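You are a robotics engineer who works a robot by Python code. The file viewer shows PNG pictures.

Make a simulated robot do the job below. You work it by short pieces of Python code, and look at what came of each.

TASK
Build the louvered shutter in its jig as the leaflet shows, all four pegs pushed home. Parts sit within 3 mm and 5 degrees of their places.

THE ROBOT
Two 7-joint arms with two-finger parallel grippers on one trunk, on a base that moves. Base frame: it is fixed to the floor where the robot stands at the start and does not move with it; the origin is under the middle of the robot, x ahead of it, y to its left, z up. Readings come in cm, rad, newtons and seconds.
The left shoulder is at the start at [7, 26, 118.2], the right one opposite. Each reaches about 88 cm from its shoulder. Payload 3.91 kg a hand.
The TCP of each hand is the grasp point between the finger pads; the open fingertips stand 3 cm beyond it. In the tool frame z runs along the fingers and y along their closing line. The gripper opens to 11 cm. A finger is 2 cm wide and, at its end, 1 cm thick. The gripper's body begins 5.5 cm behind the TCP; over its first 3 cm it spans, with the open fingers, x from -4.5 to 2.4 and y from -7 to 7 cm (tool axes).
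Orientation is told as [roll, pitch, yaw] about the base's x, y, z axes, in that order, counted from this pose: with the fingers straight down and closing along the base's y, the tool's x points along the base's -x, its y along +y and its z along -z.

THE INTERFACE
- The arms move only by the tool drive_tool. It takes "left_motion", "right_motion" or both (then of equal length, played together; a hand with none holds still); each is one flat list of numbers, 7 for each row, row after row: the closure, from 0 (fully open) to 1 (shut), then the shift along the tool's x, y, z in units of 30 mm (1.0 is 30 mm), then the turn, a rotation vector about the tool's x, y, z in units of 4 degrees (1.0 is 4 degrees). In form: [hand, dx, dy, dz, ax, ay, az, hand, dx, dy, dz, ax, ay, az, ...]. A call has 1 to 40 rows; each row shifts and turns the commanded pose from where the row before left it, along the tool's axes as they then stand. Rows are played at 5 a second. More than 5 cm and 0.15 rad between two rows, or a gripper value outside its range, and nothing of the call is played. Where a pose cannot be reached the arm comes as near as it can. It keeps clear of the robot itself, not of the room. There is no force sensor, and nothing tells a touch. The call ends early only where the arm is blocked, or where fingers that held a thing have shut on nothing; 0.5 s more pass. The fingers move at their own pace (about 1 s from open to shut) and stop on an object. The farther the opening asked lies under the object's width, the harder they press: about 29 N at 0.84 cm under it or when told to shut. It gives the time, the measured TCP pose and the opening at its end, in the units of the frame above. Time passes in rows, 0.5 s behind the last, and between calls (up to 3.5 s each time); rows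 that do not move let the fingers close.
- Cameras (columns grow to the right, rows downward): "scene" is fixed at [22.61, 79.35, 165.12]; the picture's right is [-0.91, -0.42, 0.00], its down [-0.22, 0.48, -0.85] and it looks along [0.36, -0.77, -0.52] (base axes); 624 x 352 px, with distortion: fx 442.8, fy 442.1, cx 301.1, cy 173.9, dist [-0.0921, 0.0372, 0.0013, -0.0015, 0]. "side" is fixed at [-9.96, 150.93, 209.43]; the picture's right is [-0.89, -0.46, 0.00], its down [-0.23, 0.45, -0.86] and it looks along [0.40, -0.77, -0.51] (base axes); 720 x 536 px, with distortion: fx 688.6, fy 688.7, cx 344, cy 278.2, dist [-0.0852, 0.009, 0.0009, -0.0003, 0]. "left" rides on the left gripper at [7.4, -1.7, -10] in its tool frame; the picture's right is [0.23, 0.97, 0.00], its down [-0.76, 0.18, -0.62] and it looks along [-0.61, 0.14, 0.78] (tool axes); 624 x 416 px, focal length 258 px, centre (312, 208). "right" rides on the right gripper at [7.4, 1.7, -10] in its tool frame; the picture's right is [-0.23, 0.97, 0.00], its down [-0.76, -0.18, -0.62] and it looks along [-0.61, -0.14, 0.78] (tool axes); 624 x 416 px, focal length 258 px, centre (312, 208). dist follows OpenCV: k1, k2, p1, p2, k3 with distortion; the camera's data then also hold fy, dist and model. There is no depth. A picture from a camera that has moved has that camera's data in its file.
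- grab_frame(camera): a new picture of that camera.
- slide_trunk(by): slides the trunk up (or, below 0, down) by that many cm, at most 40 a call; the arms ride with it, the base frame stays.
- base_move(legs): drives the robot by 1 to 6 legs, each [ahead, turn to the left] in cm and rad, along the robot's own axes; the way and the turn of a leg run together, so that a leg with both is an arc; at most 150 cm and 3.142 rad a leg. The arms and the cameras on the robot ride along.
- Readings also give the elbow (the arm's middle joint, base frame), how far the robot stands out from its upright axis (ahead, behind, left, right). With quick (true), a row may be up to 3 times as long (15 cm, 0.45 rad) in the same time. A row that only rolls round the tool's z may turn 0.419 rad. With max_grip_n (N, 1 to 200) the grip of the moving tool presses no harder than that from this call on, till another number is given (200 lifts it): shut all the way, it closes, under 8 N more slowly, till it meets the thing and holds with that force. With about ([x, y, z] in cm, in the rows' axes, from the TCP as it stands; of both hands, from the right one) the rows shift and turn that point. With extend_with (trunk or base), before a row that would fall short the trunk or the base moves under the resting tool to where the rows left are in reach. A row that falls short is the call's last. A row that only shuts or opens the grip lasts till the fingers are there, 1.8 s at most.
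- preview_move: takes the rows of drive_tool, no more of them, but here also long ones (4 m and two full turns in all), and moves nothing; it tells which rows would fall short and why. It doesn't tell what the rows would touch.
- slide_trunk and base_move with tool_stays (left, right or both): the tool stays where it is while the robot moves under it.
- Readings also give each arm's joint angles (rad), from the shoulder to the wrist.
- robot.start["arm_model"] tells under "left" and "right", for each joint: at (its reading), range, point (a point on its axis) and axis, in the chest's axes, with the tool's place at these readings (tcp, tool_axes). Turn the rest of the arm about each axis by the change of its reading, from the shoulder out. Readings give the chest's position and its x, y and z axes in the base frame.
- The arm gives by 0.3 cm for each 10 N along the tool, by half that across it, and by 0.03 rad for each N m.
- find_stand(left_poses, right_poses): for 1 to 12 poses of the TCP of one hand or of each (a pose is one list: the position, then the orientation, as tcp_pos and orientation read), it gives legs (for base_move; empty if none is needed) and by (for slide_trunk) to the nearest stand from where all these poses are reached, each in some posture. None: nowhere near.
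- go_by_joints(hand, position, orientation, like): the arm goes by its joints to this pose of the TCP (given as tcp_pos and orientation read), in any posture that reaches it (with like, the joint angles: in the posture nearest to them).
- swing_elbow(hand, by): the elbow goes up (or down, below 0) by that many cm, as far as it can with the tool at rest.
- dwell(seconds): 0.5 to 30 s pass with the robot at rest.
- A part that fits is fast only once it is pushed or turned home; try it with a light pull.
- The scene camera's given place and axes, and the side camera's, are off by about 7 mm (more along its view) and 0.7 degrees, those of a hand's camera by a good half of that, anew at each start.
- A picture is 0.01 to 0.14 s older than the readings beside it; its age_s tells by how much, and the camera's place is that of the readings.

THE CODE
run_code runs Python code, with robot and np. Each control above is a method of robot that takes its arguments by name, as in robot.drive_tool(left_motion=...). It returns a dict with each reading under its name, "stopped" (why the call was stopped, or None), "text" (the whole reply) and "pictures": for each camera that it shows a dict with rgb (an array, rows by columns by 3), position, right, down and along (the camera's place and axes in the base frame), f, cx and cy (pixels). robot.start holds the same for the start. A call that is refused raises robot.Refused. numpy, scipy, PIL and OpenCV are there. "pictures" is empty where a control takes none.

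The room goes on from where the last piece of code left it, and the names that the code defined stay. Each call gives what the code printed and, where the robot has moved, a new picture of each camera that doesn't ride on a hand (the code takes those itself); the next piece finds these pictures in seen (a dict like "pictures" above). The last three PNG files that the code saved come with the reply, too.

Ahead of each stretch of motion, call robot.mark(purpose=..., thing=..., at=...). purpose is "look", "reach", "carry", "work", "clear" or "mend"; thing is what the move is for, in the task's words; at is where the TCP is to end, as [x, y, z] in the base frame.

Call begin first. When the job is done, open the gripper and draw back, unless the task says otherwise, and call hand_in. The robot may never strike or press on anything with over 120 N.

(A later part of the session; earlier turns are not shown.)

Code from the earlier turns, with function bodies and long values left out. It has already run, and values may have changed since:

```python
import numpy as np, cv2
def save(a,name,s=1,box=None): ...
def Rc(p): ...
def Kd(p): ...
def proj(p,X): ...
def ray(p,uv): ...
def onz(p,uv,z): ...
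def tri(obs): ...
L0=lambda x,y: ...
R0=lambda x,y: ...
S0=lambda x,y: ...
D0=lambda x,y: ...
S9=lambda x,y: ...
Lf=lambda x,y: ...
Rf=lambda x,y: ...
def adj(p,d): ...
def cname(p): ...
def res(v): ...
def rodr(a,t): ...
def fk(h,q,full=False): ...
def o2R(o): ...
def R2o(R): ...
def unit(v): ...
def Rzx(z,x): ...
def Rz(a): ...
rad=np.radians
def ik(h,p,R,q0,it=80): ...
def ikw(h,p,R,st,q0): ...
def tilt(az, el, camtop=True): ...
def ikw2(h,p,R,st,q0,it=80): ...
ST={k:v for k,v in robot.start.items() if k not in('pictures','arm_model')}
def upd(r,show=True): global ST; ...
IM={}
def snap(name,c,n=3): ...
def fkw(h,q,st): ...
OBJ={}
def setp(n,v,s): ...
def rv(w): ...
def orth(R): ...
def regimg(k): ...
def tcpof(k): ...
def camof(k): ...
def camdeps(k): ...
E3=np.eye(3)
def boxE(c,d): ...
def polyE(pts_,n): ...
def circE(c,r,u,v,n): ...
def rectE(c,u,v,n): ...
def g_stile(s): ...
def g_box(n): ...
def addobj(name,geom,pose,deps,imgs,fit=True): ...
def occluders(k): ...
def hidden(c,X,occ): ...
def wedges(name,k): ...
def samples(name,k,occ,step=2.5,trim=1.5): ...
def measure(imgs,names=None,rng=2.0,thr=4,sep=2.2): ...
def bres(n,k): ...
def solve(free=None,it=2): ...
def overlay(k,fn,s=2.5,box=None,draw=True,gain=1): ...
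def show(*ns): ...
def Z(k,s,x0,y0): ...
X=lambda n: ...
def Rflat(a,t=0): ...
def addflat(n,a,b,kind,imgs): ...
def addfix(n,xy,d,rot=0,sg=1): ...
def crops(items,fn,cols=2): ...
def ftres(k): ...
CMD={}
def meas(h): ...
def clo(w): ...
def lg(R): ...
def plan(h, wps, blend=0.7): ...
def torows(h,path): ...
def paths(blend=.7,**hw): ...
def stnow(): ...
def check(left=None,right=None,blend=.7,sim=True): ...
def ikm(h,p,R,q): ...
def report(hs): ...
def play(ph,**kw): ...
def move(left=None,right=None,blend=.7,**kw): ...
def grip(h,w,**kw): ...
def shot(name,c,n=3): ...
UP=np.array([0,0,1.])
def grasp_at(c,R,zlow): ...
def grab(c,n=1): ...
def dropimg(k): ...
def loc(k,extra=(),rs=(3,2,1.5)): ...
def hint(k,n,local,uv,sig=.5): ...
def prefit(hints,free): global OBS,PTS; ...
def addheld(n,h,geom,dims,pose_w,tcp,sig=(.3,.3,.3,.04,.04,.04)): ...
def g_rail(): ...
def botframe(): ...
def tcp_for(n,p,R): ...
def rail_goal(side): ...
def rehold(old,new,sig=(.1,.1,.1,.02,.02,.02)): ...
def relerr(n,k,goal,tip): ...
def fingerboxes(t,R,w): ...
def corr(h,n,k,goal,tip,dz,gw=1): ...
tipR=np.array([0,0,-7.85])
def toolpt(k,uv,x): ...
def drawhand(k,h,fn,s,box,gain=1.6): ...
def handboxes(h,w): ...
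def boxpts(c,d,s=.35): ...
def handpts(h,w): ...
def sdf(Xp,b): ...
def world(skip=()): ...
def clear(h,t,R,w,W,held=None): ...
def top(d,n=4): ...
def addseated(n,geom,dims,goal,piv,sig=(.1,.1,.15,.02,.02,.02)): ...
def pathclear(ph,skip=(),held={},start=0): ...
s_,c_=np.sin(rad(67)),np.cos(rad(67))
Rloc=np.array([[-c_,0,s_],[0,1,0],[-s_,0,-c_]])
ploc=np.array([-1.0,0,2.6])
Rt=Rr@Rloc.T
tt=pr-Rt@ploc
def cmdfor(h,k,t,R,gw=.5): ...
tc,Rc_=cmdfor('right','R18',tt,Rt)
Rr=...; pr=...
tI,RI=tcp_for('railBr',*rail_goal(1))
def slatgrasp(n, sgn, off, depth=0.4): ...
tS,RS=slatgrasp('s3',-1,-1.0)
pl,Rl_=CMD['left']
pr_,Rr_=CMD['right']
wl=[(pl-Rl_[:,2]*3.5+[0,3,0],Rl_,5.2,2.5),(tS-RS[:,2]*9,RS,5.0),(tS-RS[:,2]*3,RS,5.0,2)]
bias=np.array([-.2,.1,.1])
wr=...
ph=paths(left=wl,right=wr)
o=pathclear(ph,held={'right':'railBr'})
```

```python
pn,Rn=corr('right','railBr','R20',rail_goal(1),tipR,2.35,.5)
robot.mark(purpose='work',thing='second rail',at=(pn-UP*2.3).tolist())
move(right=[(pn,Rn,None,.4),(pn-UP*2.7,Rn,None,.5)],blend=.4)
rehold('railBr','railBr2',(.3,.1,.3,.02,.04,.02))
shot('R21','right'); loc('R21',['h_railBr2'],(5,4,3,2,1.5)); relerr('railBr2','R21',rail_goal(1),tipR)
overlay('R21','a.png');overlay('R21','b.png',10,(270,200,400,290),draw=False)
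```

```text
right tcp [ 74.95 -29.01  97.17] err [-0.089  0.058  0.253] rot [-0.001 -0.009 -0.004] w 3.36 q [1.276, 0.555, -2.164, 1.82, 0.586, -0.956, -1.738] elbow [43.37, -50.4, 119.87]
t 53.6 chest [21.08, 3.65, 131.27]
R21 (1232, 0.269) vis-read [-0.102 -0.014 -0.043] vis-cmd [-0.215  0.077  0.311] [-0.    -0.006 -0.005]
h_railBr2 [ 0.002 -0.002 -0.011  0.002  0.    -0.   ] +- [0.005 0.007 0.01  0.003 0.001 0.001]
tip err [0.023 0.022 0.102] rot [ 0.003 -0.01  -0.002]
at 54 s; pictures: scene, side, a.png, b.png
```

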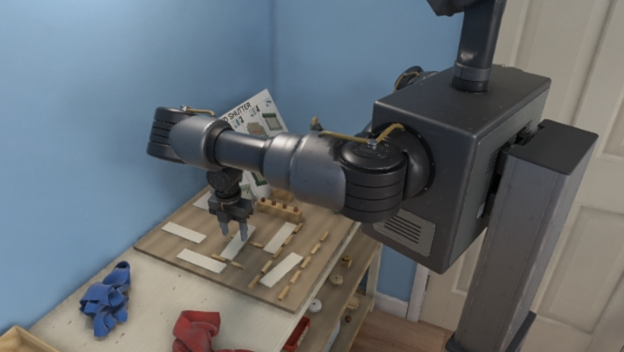

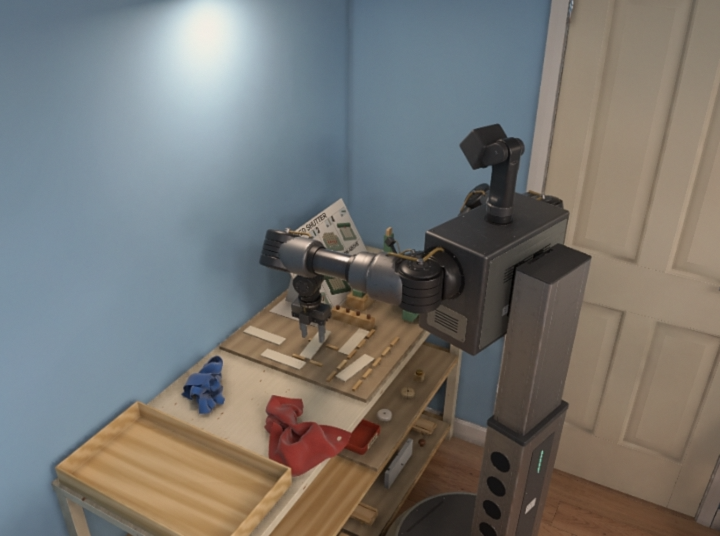

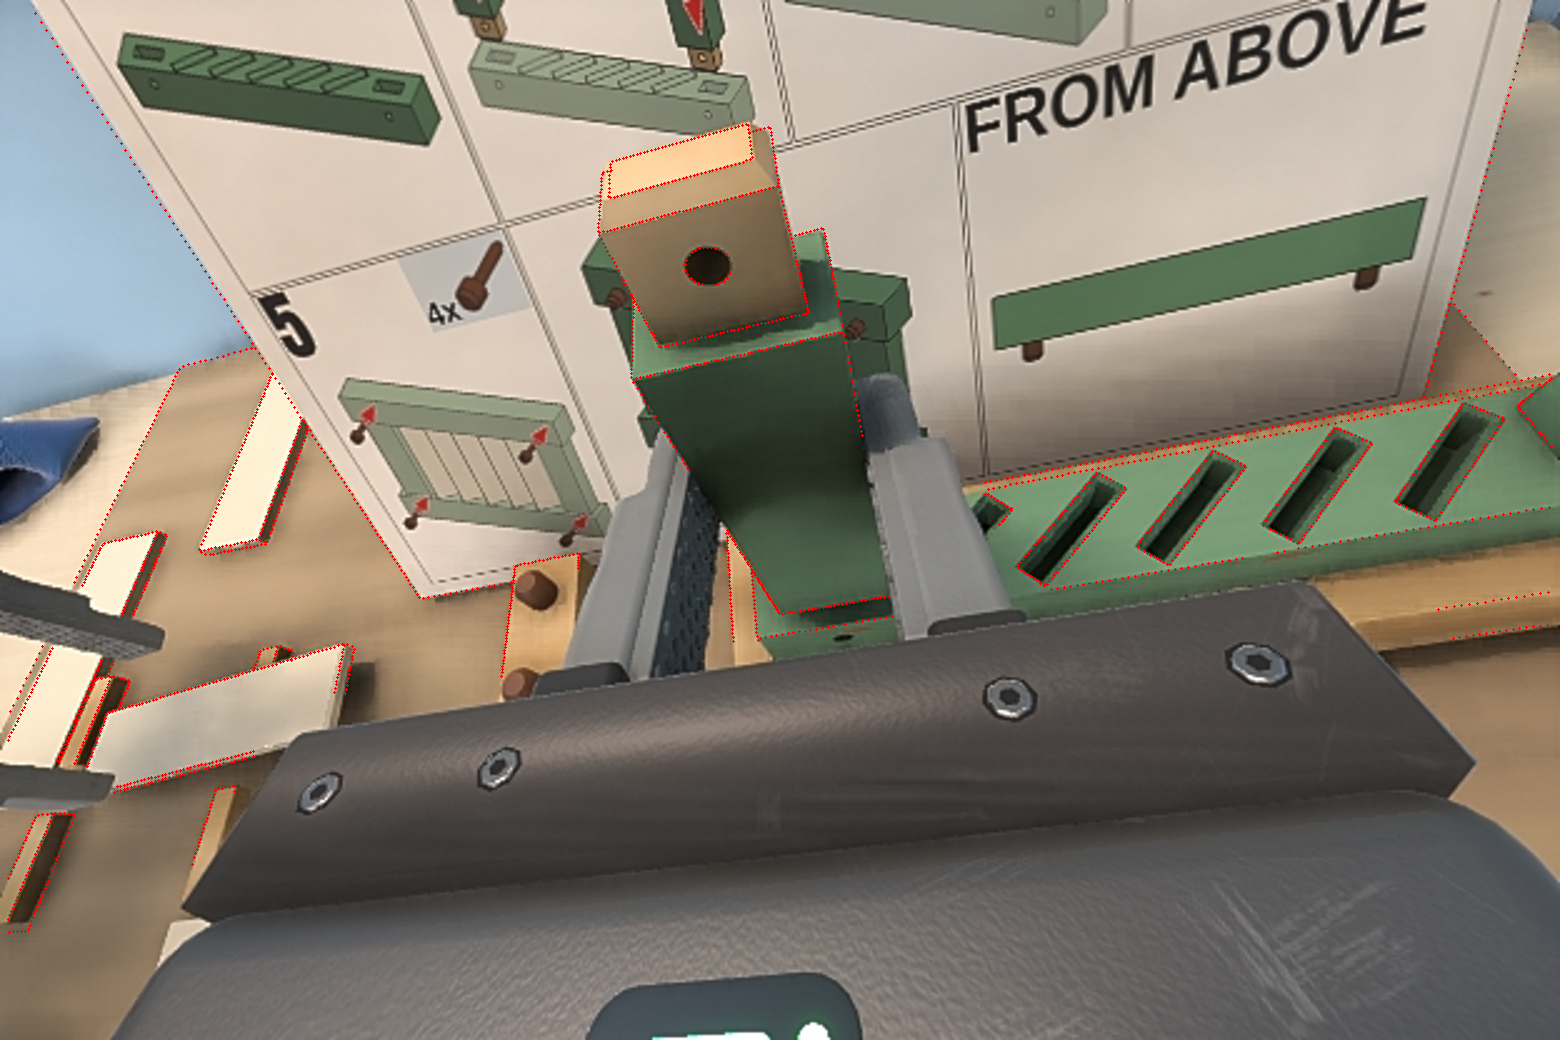

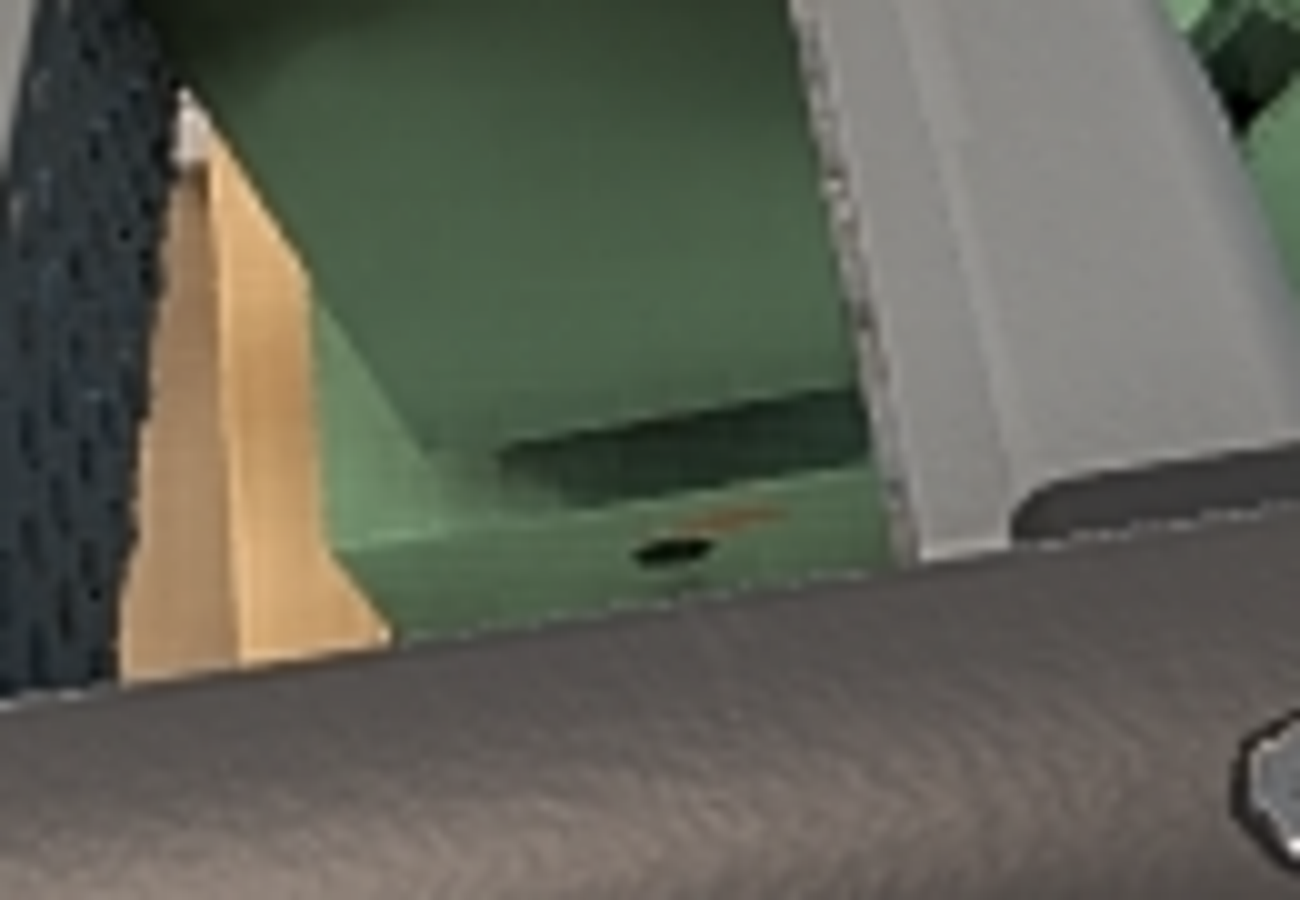

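```python
robot.mark(purpose='clear',thing='second rail',at=(CMD['right'][0]-CMD['right'][1][:,2]*4.5).tolist())
grip('right',5.4); OBJ['railBr2']['live']=False
addseated('rL',g_rail,'d_rail',lambda:rail_goal(1),np.array([0,0,-5.5]))
shot('R22','right'); loc('R22',['p_rL'],(6,4,3,2,1.5))
measure(['L20','R20','R21','R22'],rng=1.5); print(solve()); show('d_slat','zb','p_s3','d_stile','d_ridge','p_rR','p_rL')
tS,RS=slatgrasp('s3',-1,-0.7,.62); tc,Rc_=cmdfor('left','L20',tS,RS)
wl=[(tc-RS[:,2]*1.5,Rc_,5.0,1.2),(tc,Rc_,5.0,.8)]
HS=np.array([68,-17,99.]); RhS=tilt(-10,90); thS=HS+UP*(7+1.5)+RhS[:,0]*.3
pr_,Rr_=CMD['right']
wr=[(pr_+UP*.3-Rr_[:,2]*5,Rr_,5.4,2),(np.array([67,-24,106.]),Rr_@rv(lg(Rr_.T@RhS)*.45),4),(thS+UP*3.5,RhS,3.0)]
ph=paths(left=wl,right=wr); o=pathclear(ph); check(left=wl,right=wr)
```

```text
right tcp [ 75.15 -29.04  96.82] err [ 0.111  0.028 -0.097] rot [-0.003  0.003 -0.002] w 5.47 q [1.276, 0.553, -2.164, 1.819, 0.572, -0.96, -1.73] elbow [43.48, -50.4, 119.82]
t 54.2 chest [21.13, 3.7, 131.27]
R22 (1246, 0.277) vis-read [-0.173 -0.006 -0.013] vis-cmd [-0.141  0.07  -0.063] [-0.003  0.003 -0.005]
p_rL [-0.006  0.019  0.106  0.003 -0.002 -0.001] +- [0.01  0.011 0.008 0.001 0.001 0.003]
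(28830, 0.178)
d_slat [ 0.528  3.791 14.073] +- [0.004 0.003 0.009]
zb [83.419] +- [0.02]
p_s3 [78.25  -0.343 84.416  1.591 -0.096] +- [0.014 0.016 0.02  0.001 0.001]
d_stile [25.929  3.567  3.326 10.485  2.4    1.196  3.292  0.699  4.018  0.957  1.186  0.306] +- [0.014 0.003 0.005 0.006 0.007 0.005 0.002 0.001 0.004 0.002 0.005 0.003]
d_ridge [0.958 4.522 0.84 ] +- [0.003 0.005 0.003]
p_rR [ 0.021 -0.006  0.053  0.004 -0.004 -0.002] +- [0.006 0.009 0.011 0.001 0.001 0.003]
p_rL [-0.002  0.017  0.096  0.002 -0.003 -0.001] +- [0.011 0.011 0.012 0.001 0.001 0.003]
left clear [('board', (0.39, 6)), ('s3', (0.46, 4)), ('rg5', (0.64, 6)), ('rg8', (0.94, 6)), ('s2', (4.03, 5))]
right clear [('rL', (0.95, 0)), ('bot', (5.06, 0)), ('jig', (7.34, 0))]
hands apart [17.1 17.  17.1 17.2 17.  16.5 16.1 15.8 15.4 14.8 14.1 13.5 13.  12.8 12.7 12.7]
16 rows; every row is in reach
left 5 [78.1  0.7 86.9] [ 1.42  0.32 -2.    1.42 -0.99 -0.06 -1.69] e0.000 m0.48 elbow [ 73.  23. 125.] wrist [ 78.   3. 114.]
left 11 [78.1  0.7 86.9] [ 1.38  0.34 -1.91  1.4  -1.05 -0.09 -1.73] e0.000 m0.42 elbow [ 73.  24. 123.] wrist [ 79.   3. 113.]
left 15 [78.1  0.7 86.9] [ 1.37  0.34 -1.88  1.4  -1.07 -0.11 -1.74] e0.000 m0.40 elbow [ 73.  24. 123.] wrist [ 79.   3. 113.]
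right 5 [ 69.2 -27.1 101.7] [ 1.24  0.68 -1.7   2.13 -0.42 -1.16 -1.18] e0.000 m0.38 elbow [ 40. -53. 121.] wrist [ 52. -33. 116.]
right 11 [ 67.7 -20.  108.8] [ 1.78  0.24 -1.75  1.9  -1.34 -0.12 -0.1 ] e0.000 m0.13 elbow [ 52. -41. 139.] wrist [ 61. -20. 135.]
right 15 [ 68.3 -17.1 111. ] [ 1.91  0.09 -1.88  1.63 -1.27  0.32 -0.18] e0.000 m0.20 elbow [ 53. -35. 143.] wrist [ 66. -16. 137.]
at 54 s; pictures: scene, side
```

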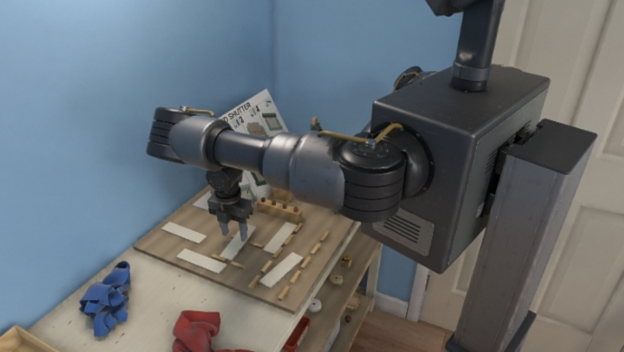

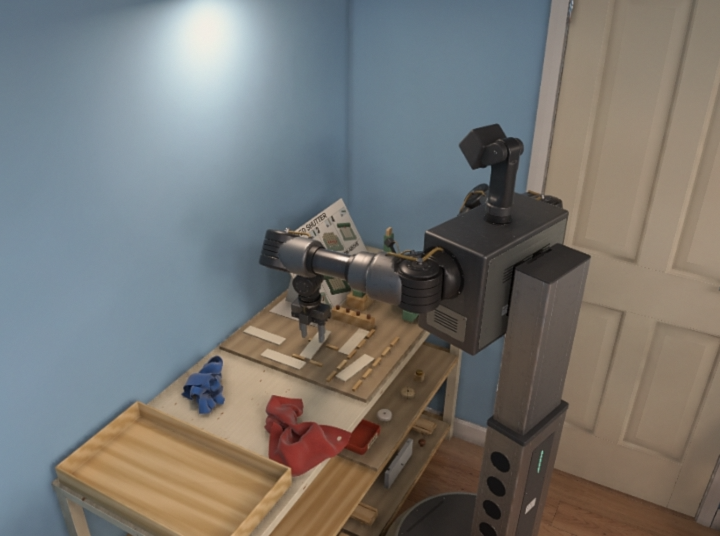

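```python
robot.mark(purpose='reach',thing='slat',at=tS.tolist())
play(ph)
shot('L23','left'); loc('L23',[],(4,3,2,1.5))
t,R=tcpof('L23'); p,Rs=OBJ['s3']['pose'](None); print(R.T@(p-t))
overlay('L23','a.png',2)
if abs((R.T@(p-t))[1])<.3 and np.median(abs(bres('s3','L23')))<.7:
    grip('left',0); OBJ['s3']['live']=False
    addheld('s3h','left',g_box('d_slat'),'d_slat',(p-R[:,1]*(R.T@(p-t))[1],Rs),(t,R))
    shot('L24','left'); loc('L24',['h_s3h'],(5,4,3,2,1.5)); print(OBJ['s3h']['local']()); overlay('L24','b.png',2)
```

```text
left tcp [78.12  0.57 86.9 ] err [ 0.03  -0.105  0.011] rot [0.004 0.001 0.001] w 4.92 q [1.497, 0.288, -2.149, 1.438, -0.874, 0.009, -1.62] elbow [73.44, 21.88, 126.93]
right tcp [ 68.35 -17.03 111.02] err [0.055 0.022 0.02 ] rot [ 0.003 -0.001 -0.002] w 3.07 q [1.941, 0.079, -1.93, 1.639, -1.213, 0.346, -0.166] elbow [53.17, -34.81, 143.55]
t 58.3 chest [21.11, 3.63, 131.14]
L23 (1423, 0.248) vis-read [ 0.086 -0.057  0.137] vis-cmd [ 0.092 -0.097  0.096] [ 0.003 -0.001  0.002]
[ 0.676 -0.046  2.644]
left tcp [78.14  0.57 86.86] err [ 0.05  -0.105 -0.029] rot [0.002 0.001 0.003] w 3.68 q [1.496, 0.286, -2.149, 1.436, -0.873, 0.01, -1.62] elbow [73.44, 21.88, 126.93]
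t 59.3 chest [21.12, 3.66, 131.14]
L24 (1359, 0.245) vis-read [ 0.079 -0.042  0.123] vis-cmd [ 0.101 -0.084  0.043] [ 0.003 -0.     0.003]
h_s3h [ 0.022  0.018  0.002  0.003  0.002 -0.001] +- [0.003 0.005 0.021 0.01  0.003 0.001]
(array([0.698, 0.018, 2.646]), array([[-0.004,  0.   , -1.   ],
       [ 0.002, -1.   , -0.   ],
       [-1.   , -0.002,  0.004]]))
at 59 s; pictures: scene, side, a.png, b.png
```

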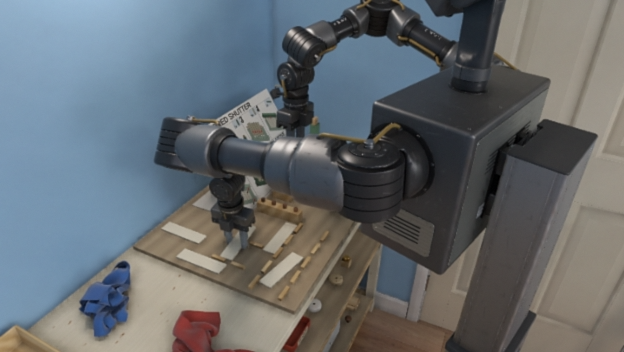

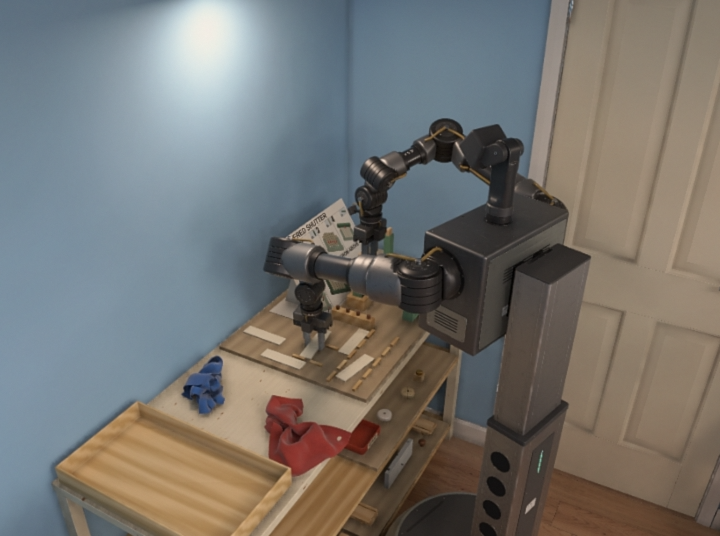

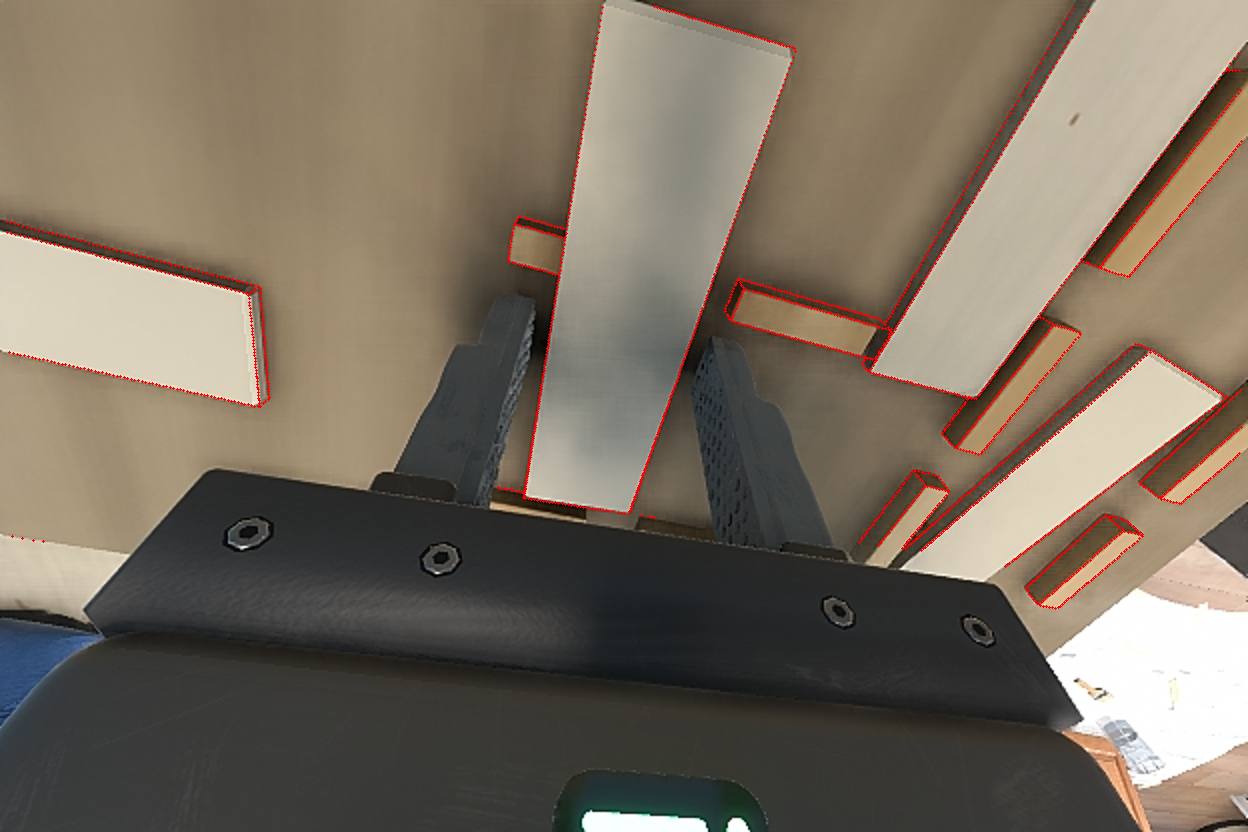

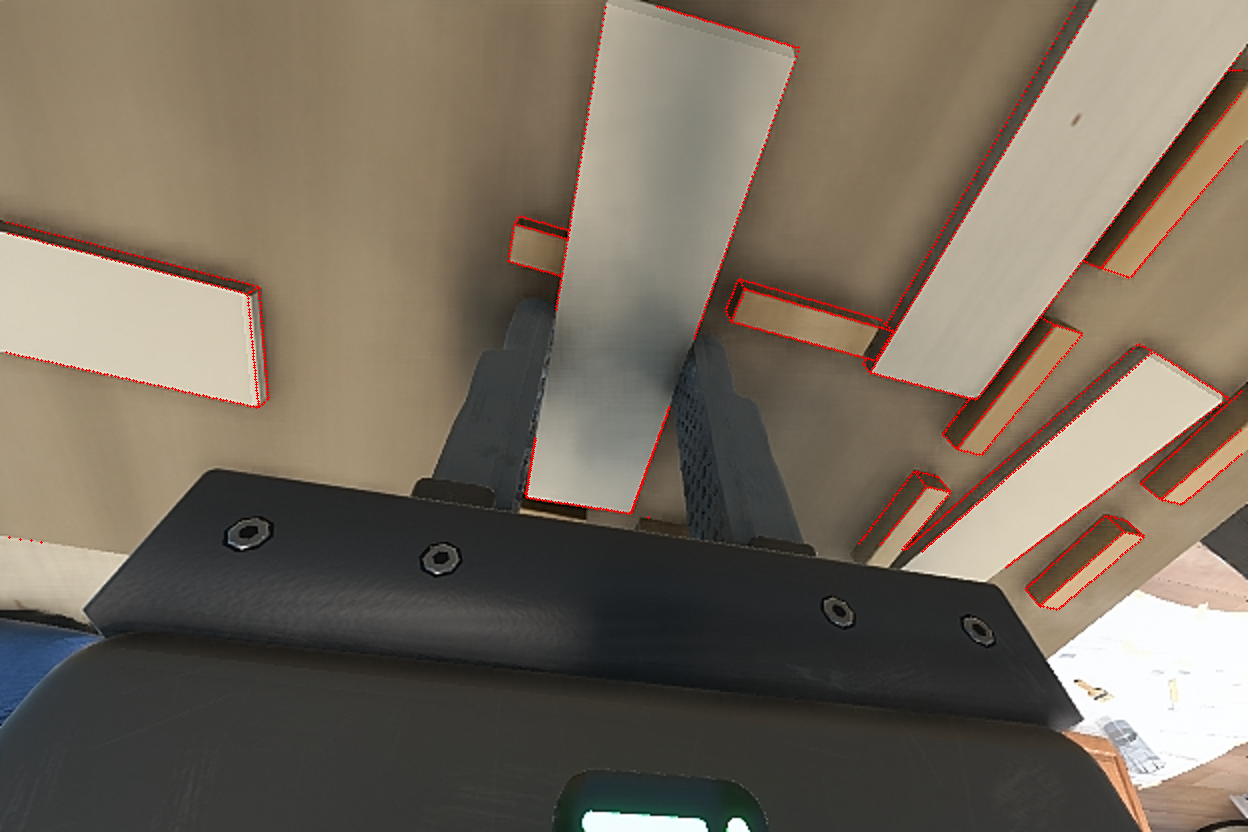

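```python
RsH=Rzx(UP,[np.cos(rad(80)),np.sin(rad(80)),0])
def present(n,k,via=None):
    a,b=OBJ[n+'h']['local'](); OBJ[n+'h']['live']=False
    if b[0,2]<0: b=b@np.diag([1,-1,-1.])
    addheld(n+'p','left',g_box('d_slat'),'d_slat',(a,b),(np.zeros(3),E3),(.1,.1,.1,.02,.03,.02))
    tH,RH=tcp_for(n+'p',HS,RsH); tH=tH-[.05,.05,.15]; p0_,R0_=CMD['left']; w=lg(R0_.T@RH)
    wl=[(p0_+UP*4,R0_,None,2)]+(via(p0_,R0_,w,tH) if via else [])+[(tH+[.5,5,-.5],R0_@rv(w*.85),None),(tH,RH,None,2.5)]
    ph=paths(left=wl); o=pathclear(ph,held={'left':n+'p'},start=2); check(left=wl,sim=False)
    assert o['left']>1 and o['hands']>1
    robot.mark(purpose='carry',thing='slat',at=tH.tolist()); play(ph)
    shot('L'+k,'left');shot('R'+k,'right'); loc(['L'+k,'R'+k],['h_'+n+'p'],(5,4,3,2,1.5))
    crops([('L'+k,2.5,(0,0,624,300),1,1),('R'+k,2.5,(0,0,624,300),1,1)],'a.png',1)
present('s3','25')
```

```text
left clear [('rg7', (1.66, 2)), ('rg6', (1.76, 2)), ('rg5', (2.39, 2)), ('board', (2.46, 2)), ('rg8', (2.46, 2))]
hands apart [12.6 12.2 11.5 10.8 10.5 10.   9.6  9.4  9.5  9.2  7.7  6.3  5.   3.8  2.9  2.4  2.5  2.4]
18 rows; every row is in reach
left tcp [ 68.62 -14.42  98.18] err [0.188 0.025 0.018] rot [ 0.003  0.    -0.003] w 3.68 q [0.974, 0.511, -1.758, 1.559, 0.274, 0.393, -2.126] elbow [67.74, 32.05, 111.38]
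t 63.3 chest [21.01, 3.73, 131.38]
L25 (1699, 0.214) vis-read [-0.084  0.174  0.074] vis-cmd [ 0.101  0.265 -0.008] [ 0.004 -0.003 -0.002]
R25 (1699, 0.214) vis-read [0.041 0.078 0.065] vis-cmd [0.054 0.101 0.059] [ 0.001 -0.004 -0.003]
h_s3p [ 0.006 -0.008 -0.018  0.003  0.005 -0.003] +- [0.004 0.006 0.009 0.004 0.001 0.001]
at 63 s; pictures: scene, side, a.png
```

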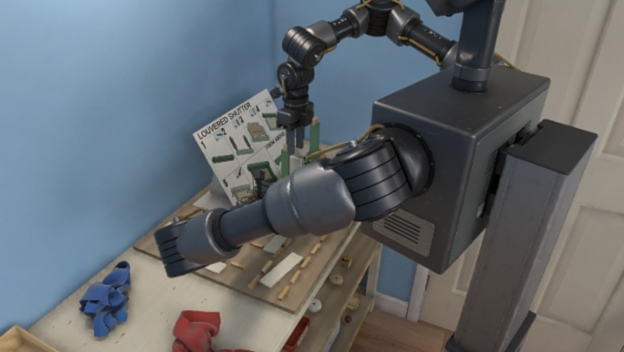

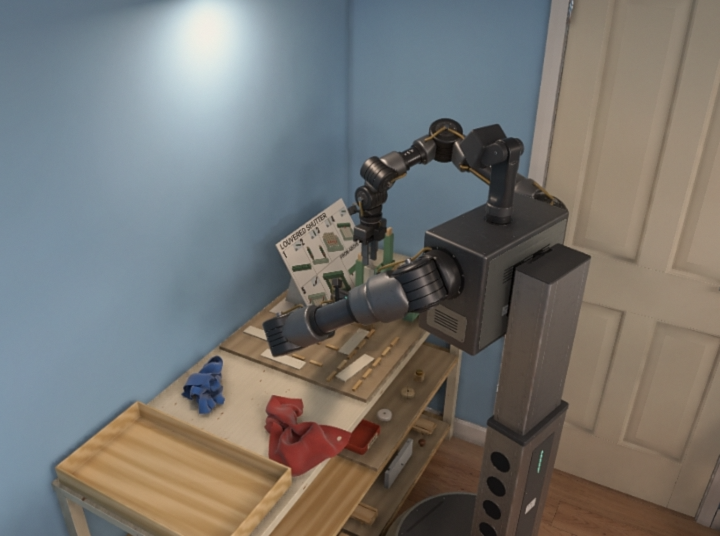

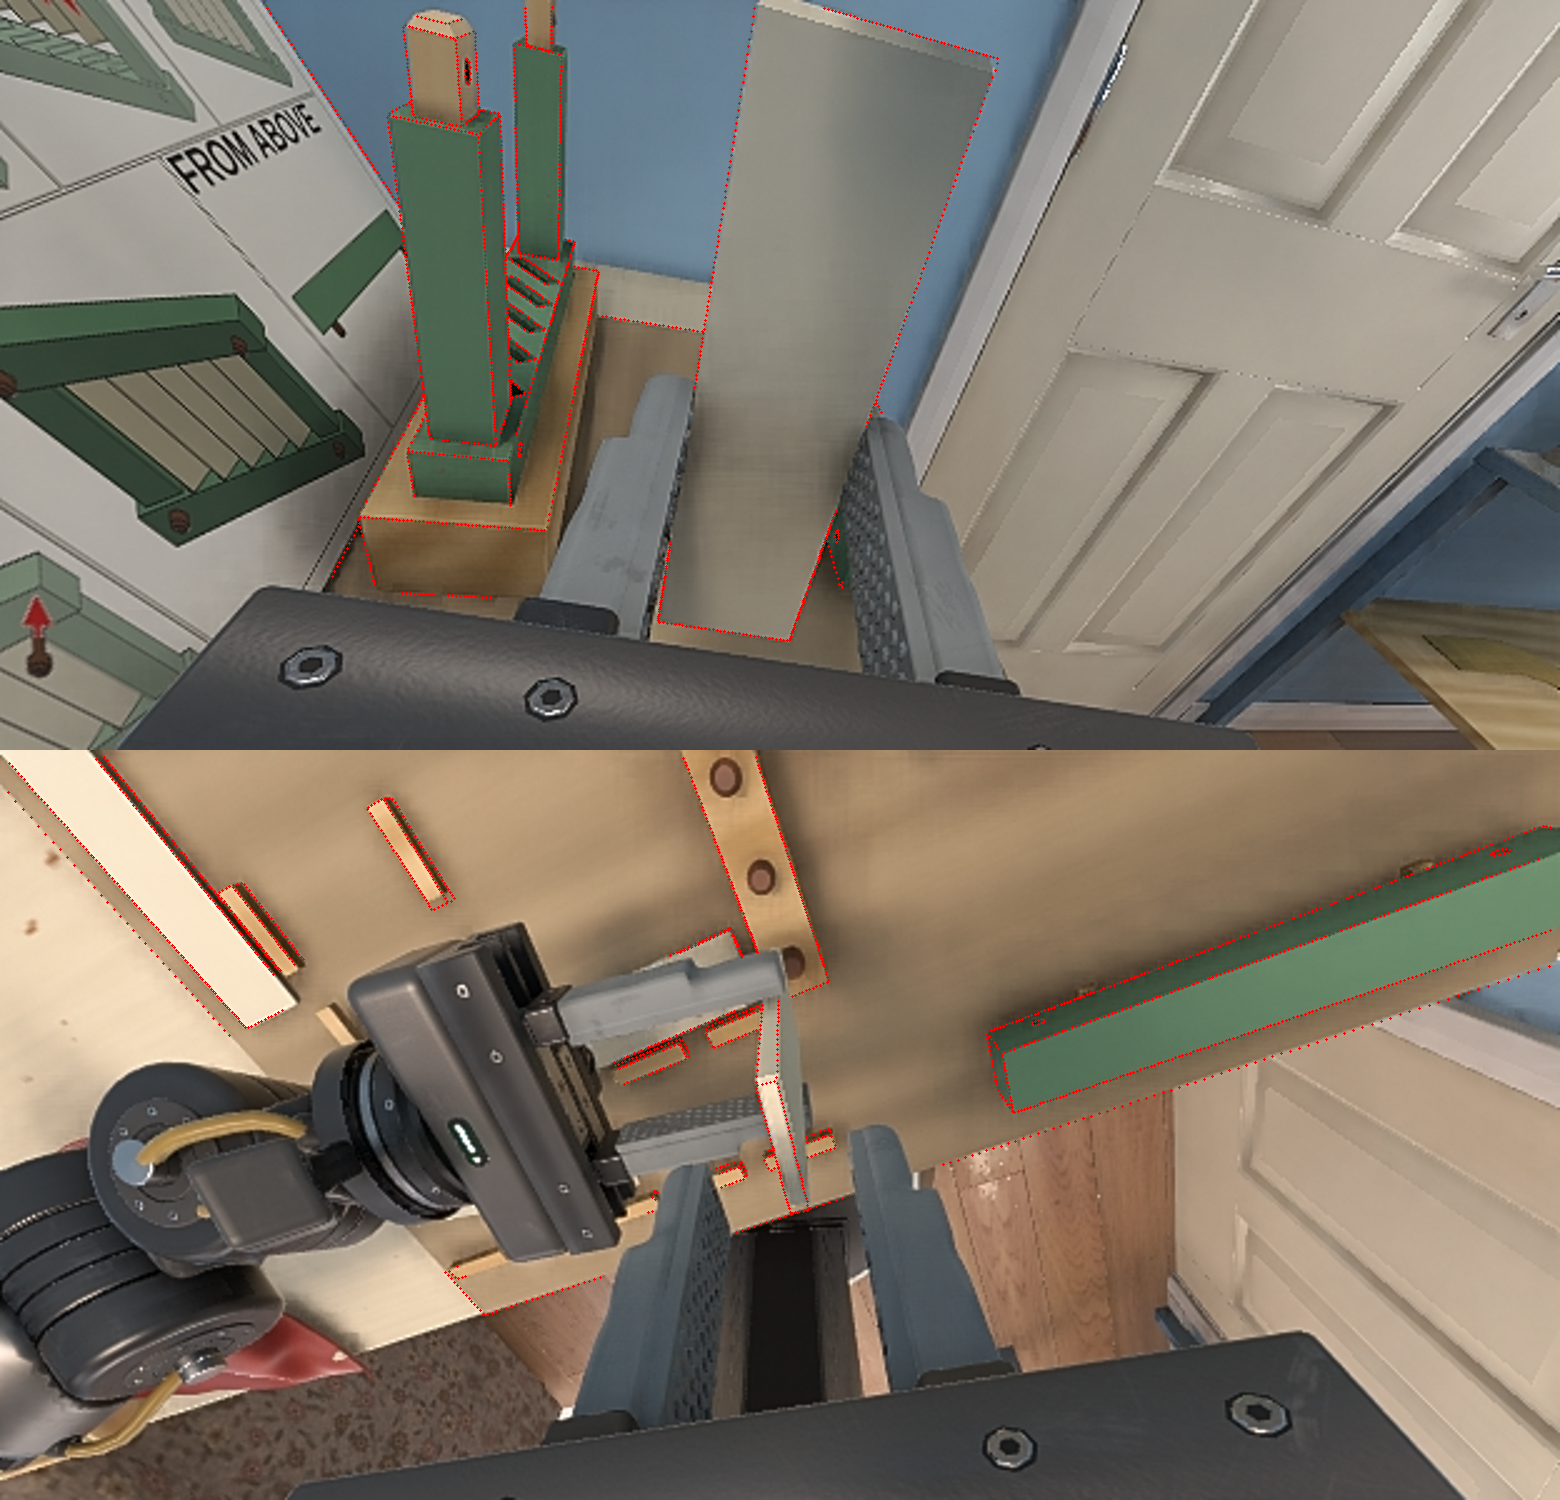

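```python
# slat frame in the right tool frame: z up = -z_tool, x (toward the left hand) = -y_tool
RlocS=Rzx([0,0,-1],[0,-1,0]); plocS=np.array([-.3,0,3-1.55+7.03])
def take(n,k,k2):
    ps,Rs=OBJ[n+'p']['pose']('L'+k); Rt=Rs@RlocS.T; tt=ps-Rt@plocS; tc,Rc_=cmdfor('right','R'+k,tt,Rt)
    robot.mark(purpose='reach',thing='slat',at=tc.tolist())
    move(right=[(tc-Rc_[:,2]*1.8,Rc_,2.4,1.5),(tc,Rc_,2.0,1.2)],blend=.5)
    shot('L'+k2,'left');shot('R'+k2,'right'); loc(['L'+k2,'R'+k2],[],(4,3,2,1.5))
    t,R=tcpof('R'+k2); ps,Rs=OBJ[n+'p']['pose']('L'+k2); e=R.T@(ps+Rs[:,2]*6.3-t); print('grip point in tool',e,lg(R.T@Rs@RlocS.T))
    assert abs(e[1])<.25 and 1.9<e[2]<2.5
    grip('right',0); assert .25<ST['right_gripper_width']<.7
    OBJ[n+'p']['live']=False
    addheld(n+'r','right',g_box('d_slat'),'d_slat',(np.array([e[0],0,e[2]+6.3]),RlocS),(np.zeros(3),E3),(.15,.1,.1,.015,.02,.02))
    robot.mark(purpose='clear',thing='slat',at=CMD['left'][0].tolist()); grip('left',5.0)
take('s3','25','26')
shot('L27','left');shot('R27','right'); loc(['L27','R27'],['h_s3r'],(5,4,3,2,1.5))
crops([('L27',2.5,(0,0,624,300),1,1),('R27',2.5,(0,0,624,300),1,1)],'a.png',1)
crops([('R25',8,(270,80,370,200),0,1.2),('R27',8,(270,80,370,200),0,1.2),('L25',6,(290,0,420,60),0,1.3),('R21',8,(500,150,600,230),0,1.3)],'b.png',2)
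```

```text
right tcp [ 68.24 -17.   107.22] err [-0.067 -0.081 -0.037] rot [ 0.002  0.007 -0.005] w 1.97 q [1.869, 0.065, -1.962, 1.625, -1.189, 0.284, -0.168] elbow [54.1, -34.72, 141.22]
t 64.7 chest [21.01, 3.7, 131.37]
L26 (1616, 0.238) vis-read [-0.1    0.219  0.058] vis-cmd [ 0.095  0.285 -0.037] [ 0.005 -0.004 -0.002]
R26 (1616, 0.238) vis-read [0.109 0.066 0.032] vis-cmd [-0.055  0.081  0.042] [-0.004  0.002 -0.005]
grip point in tool [-0.204 -0.064  2.194] [ 0.006  0.004 -0.004]
right tcp [ 68.24 -17.02 107.22] err [-0.067 -0.101 -0.037] rot [ 0.004 -0.003 -0.006] w 0.51 q [1.869, 0.07, -1.958, 1.634, -1.185, 0.276, -0.164] elbow [54.09, -34.83, 141.17]
t 65.3 chest [21.01, 3.68, 131.37]
left tcp [ 68.5  -14.52  98.23] err [ 0.068 -0.075  0.068] rot [ 0.004 -0.     0.   ] w 5.0 q [0.974, 0.511, -1.758, 1.564, 0.272, 0.387, -2.128] elbow [67.77, 31.89, 111.44]
t 66.0 chest [21.01, 3.69, 131.37]
L27 (1627, 0.23) vis-read [-0.033  0.117  0.072] vis-cmd [0.071 0.193 0.041] [ 0.005 -0.003 -0.001]
R27 (1627, 0.23) vis-read [0.091 0.038 0.004] vis-cmd [ 0.046 -0.007  0.009] [ 0.002 -0.001 -0.005]
h_s3r [-0.057 -0.051 -0.005 -0.001  0.002 -0.001] +- [0.009 0.012 0.009 0.001 0.001 0.007]
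at 66 s; pictures: scene, side, a.png, b.png
```

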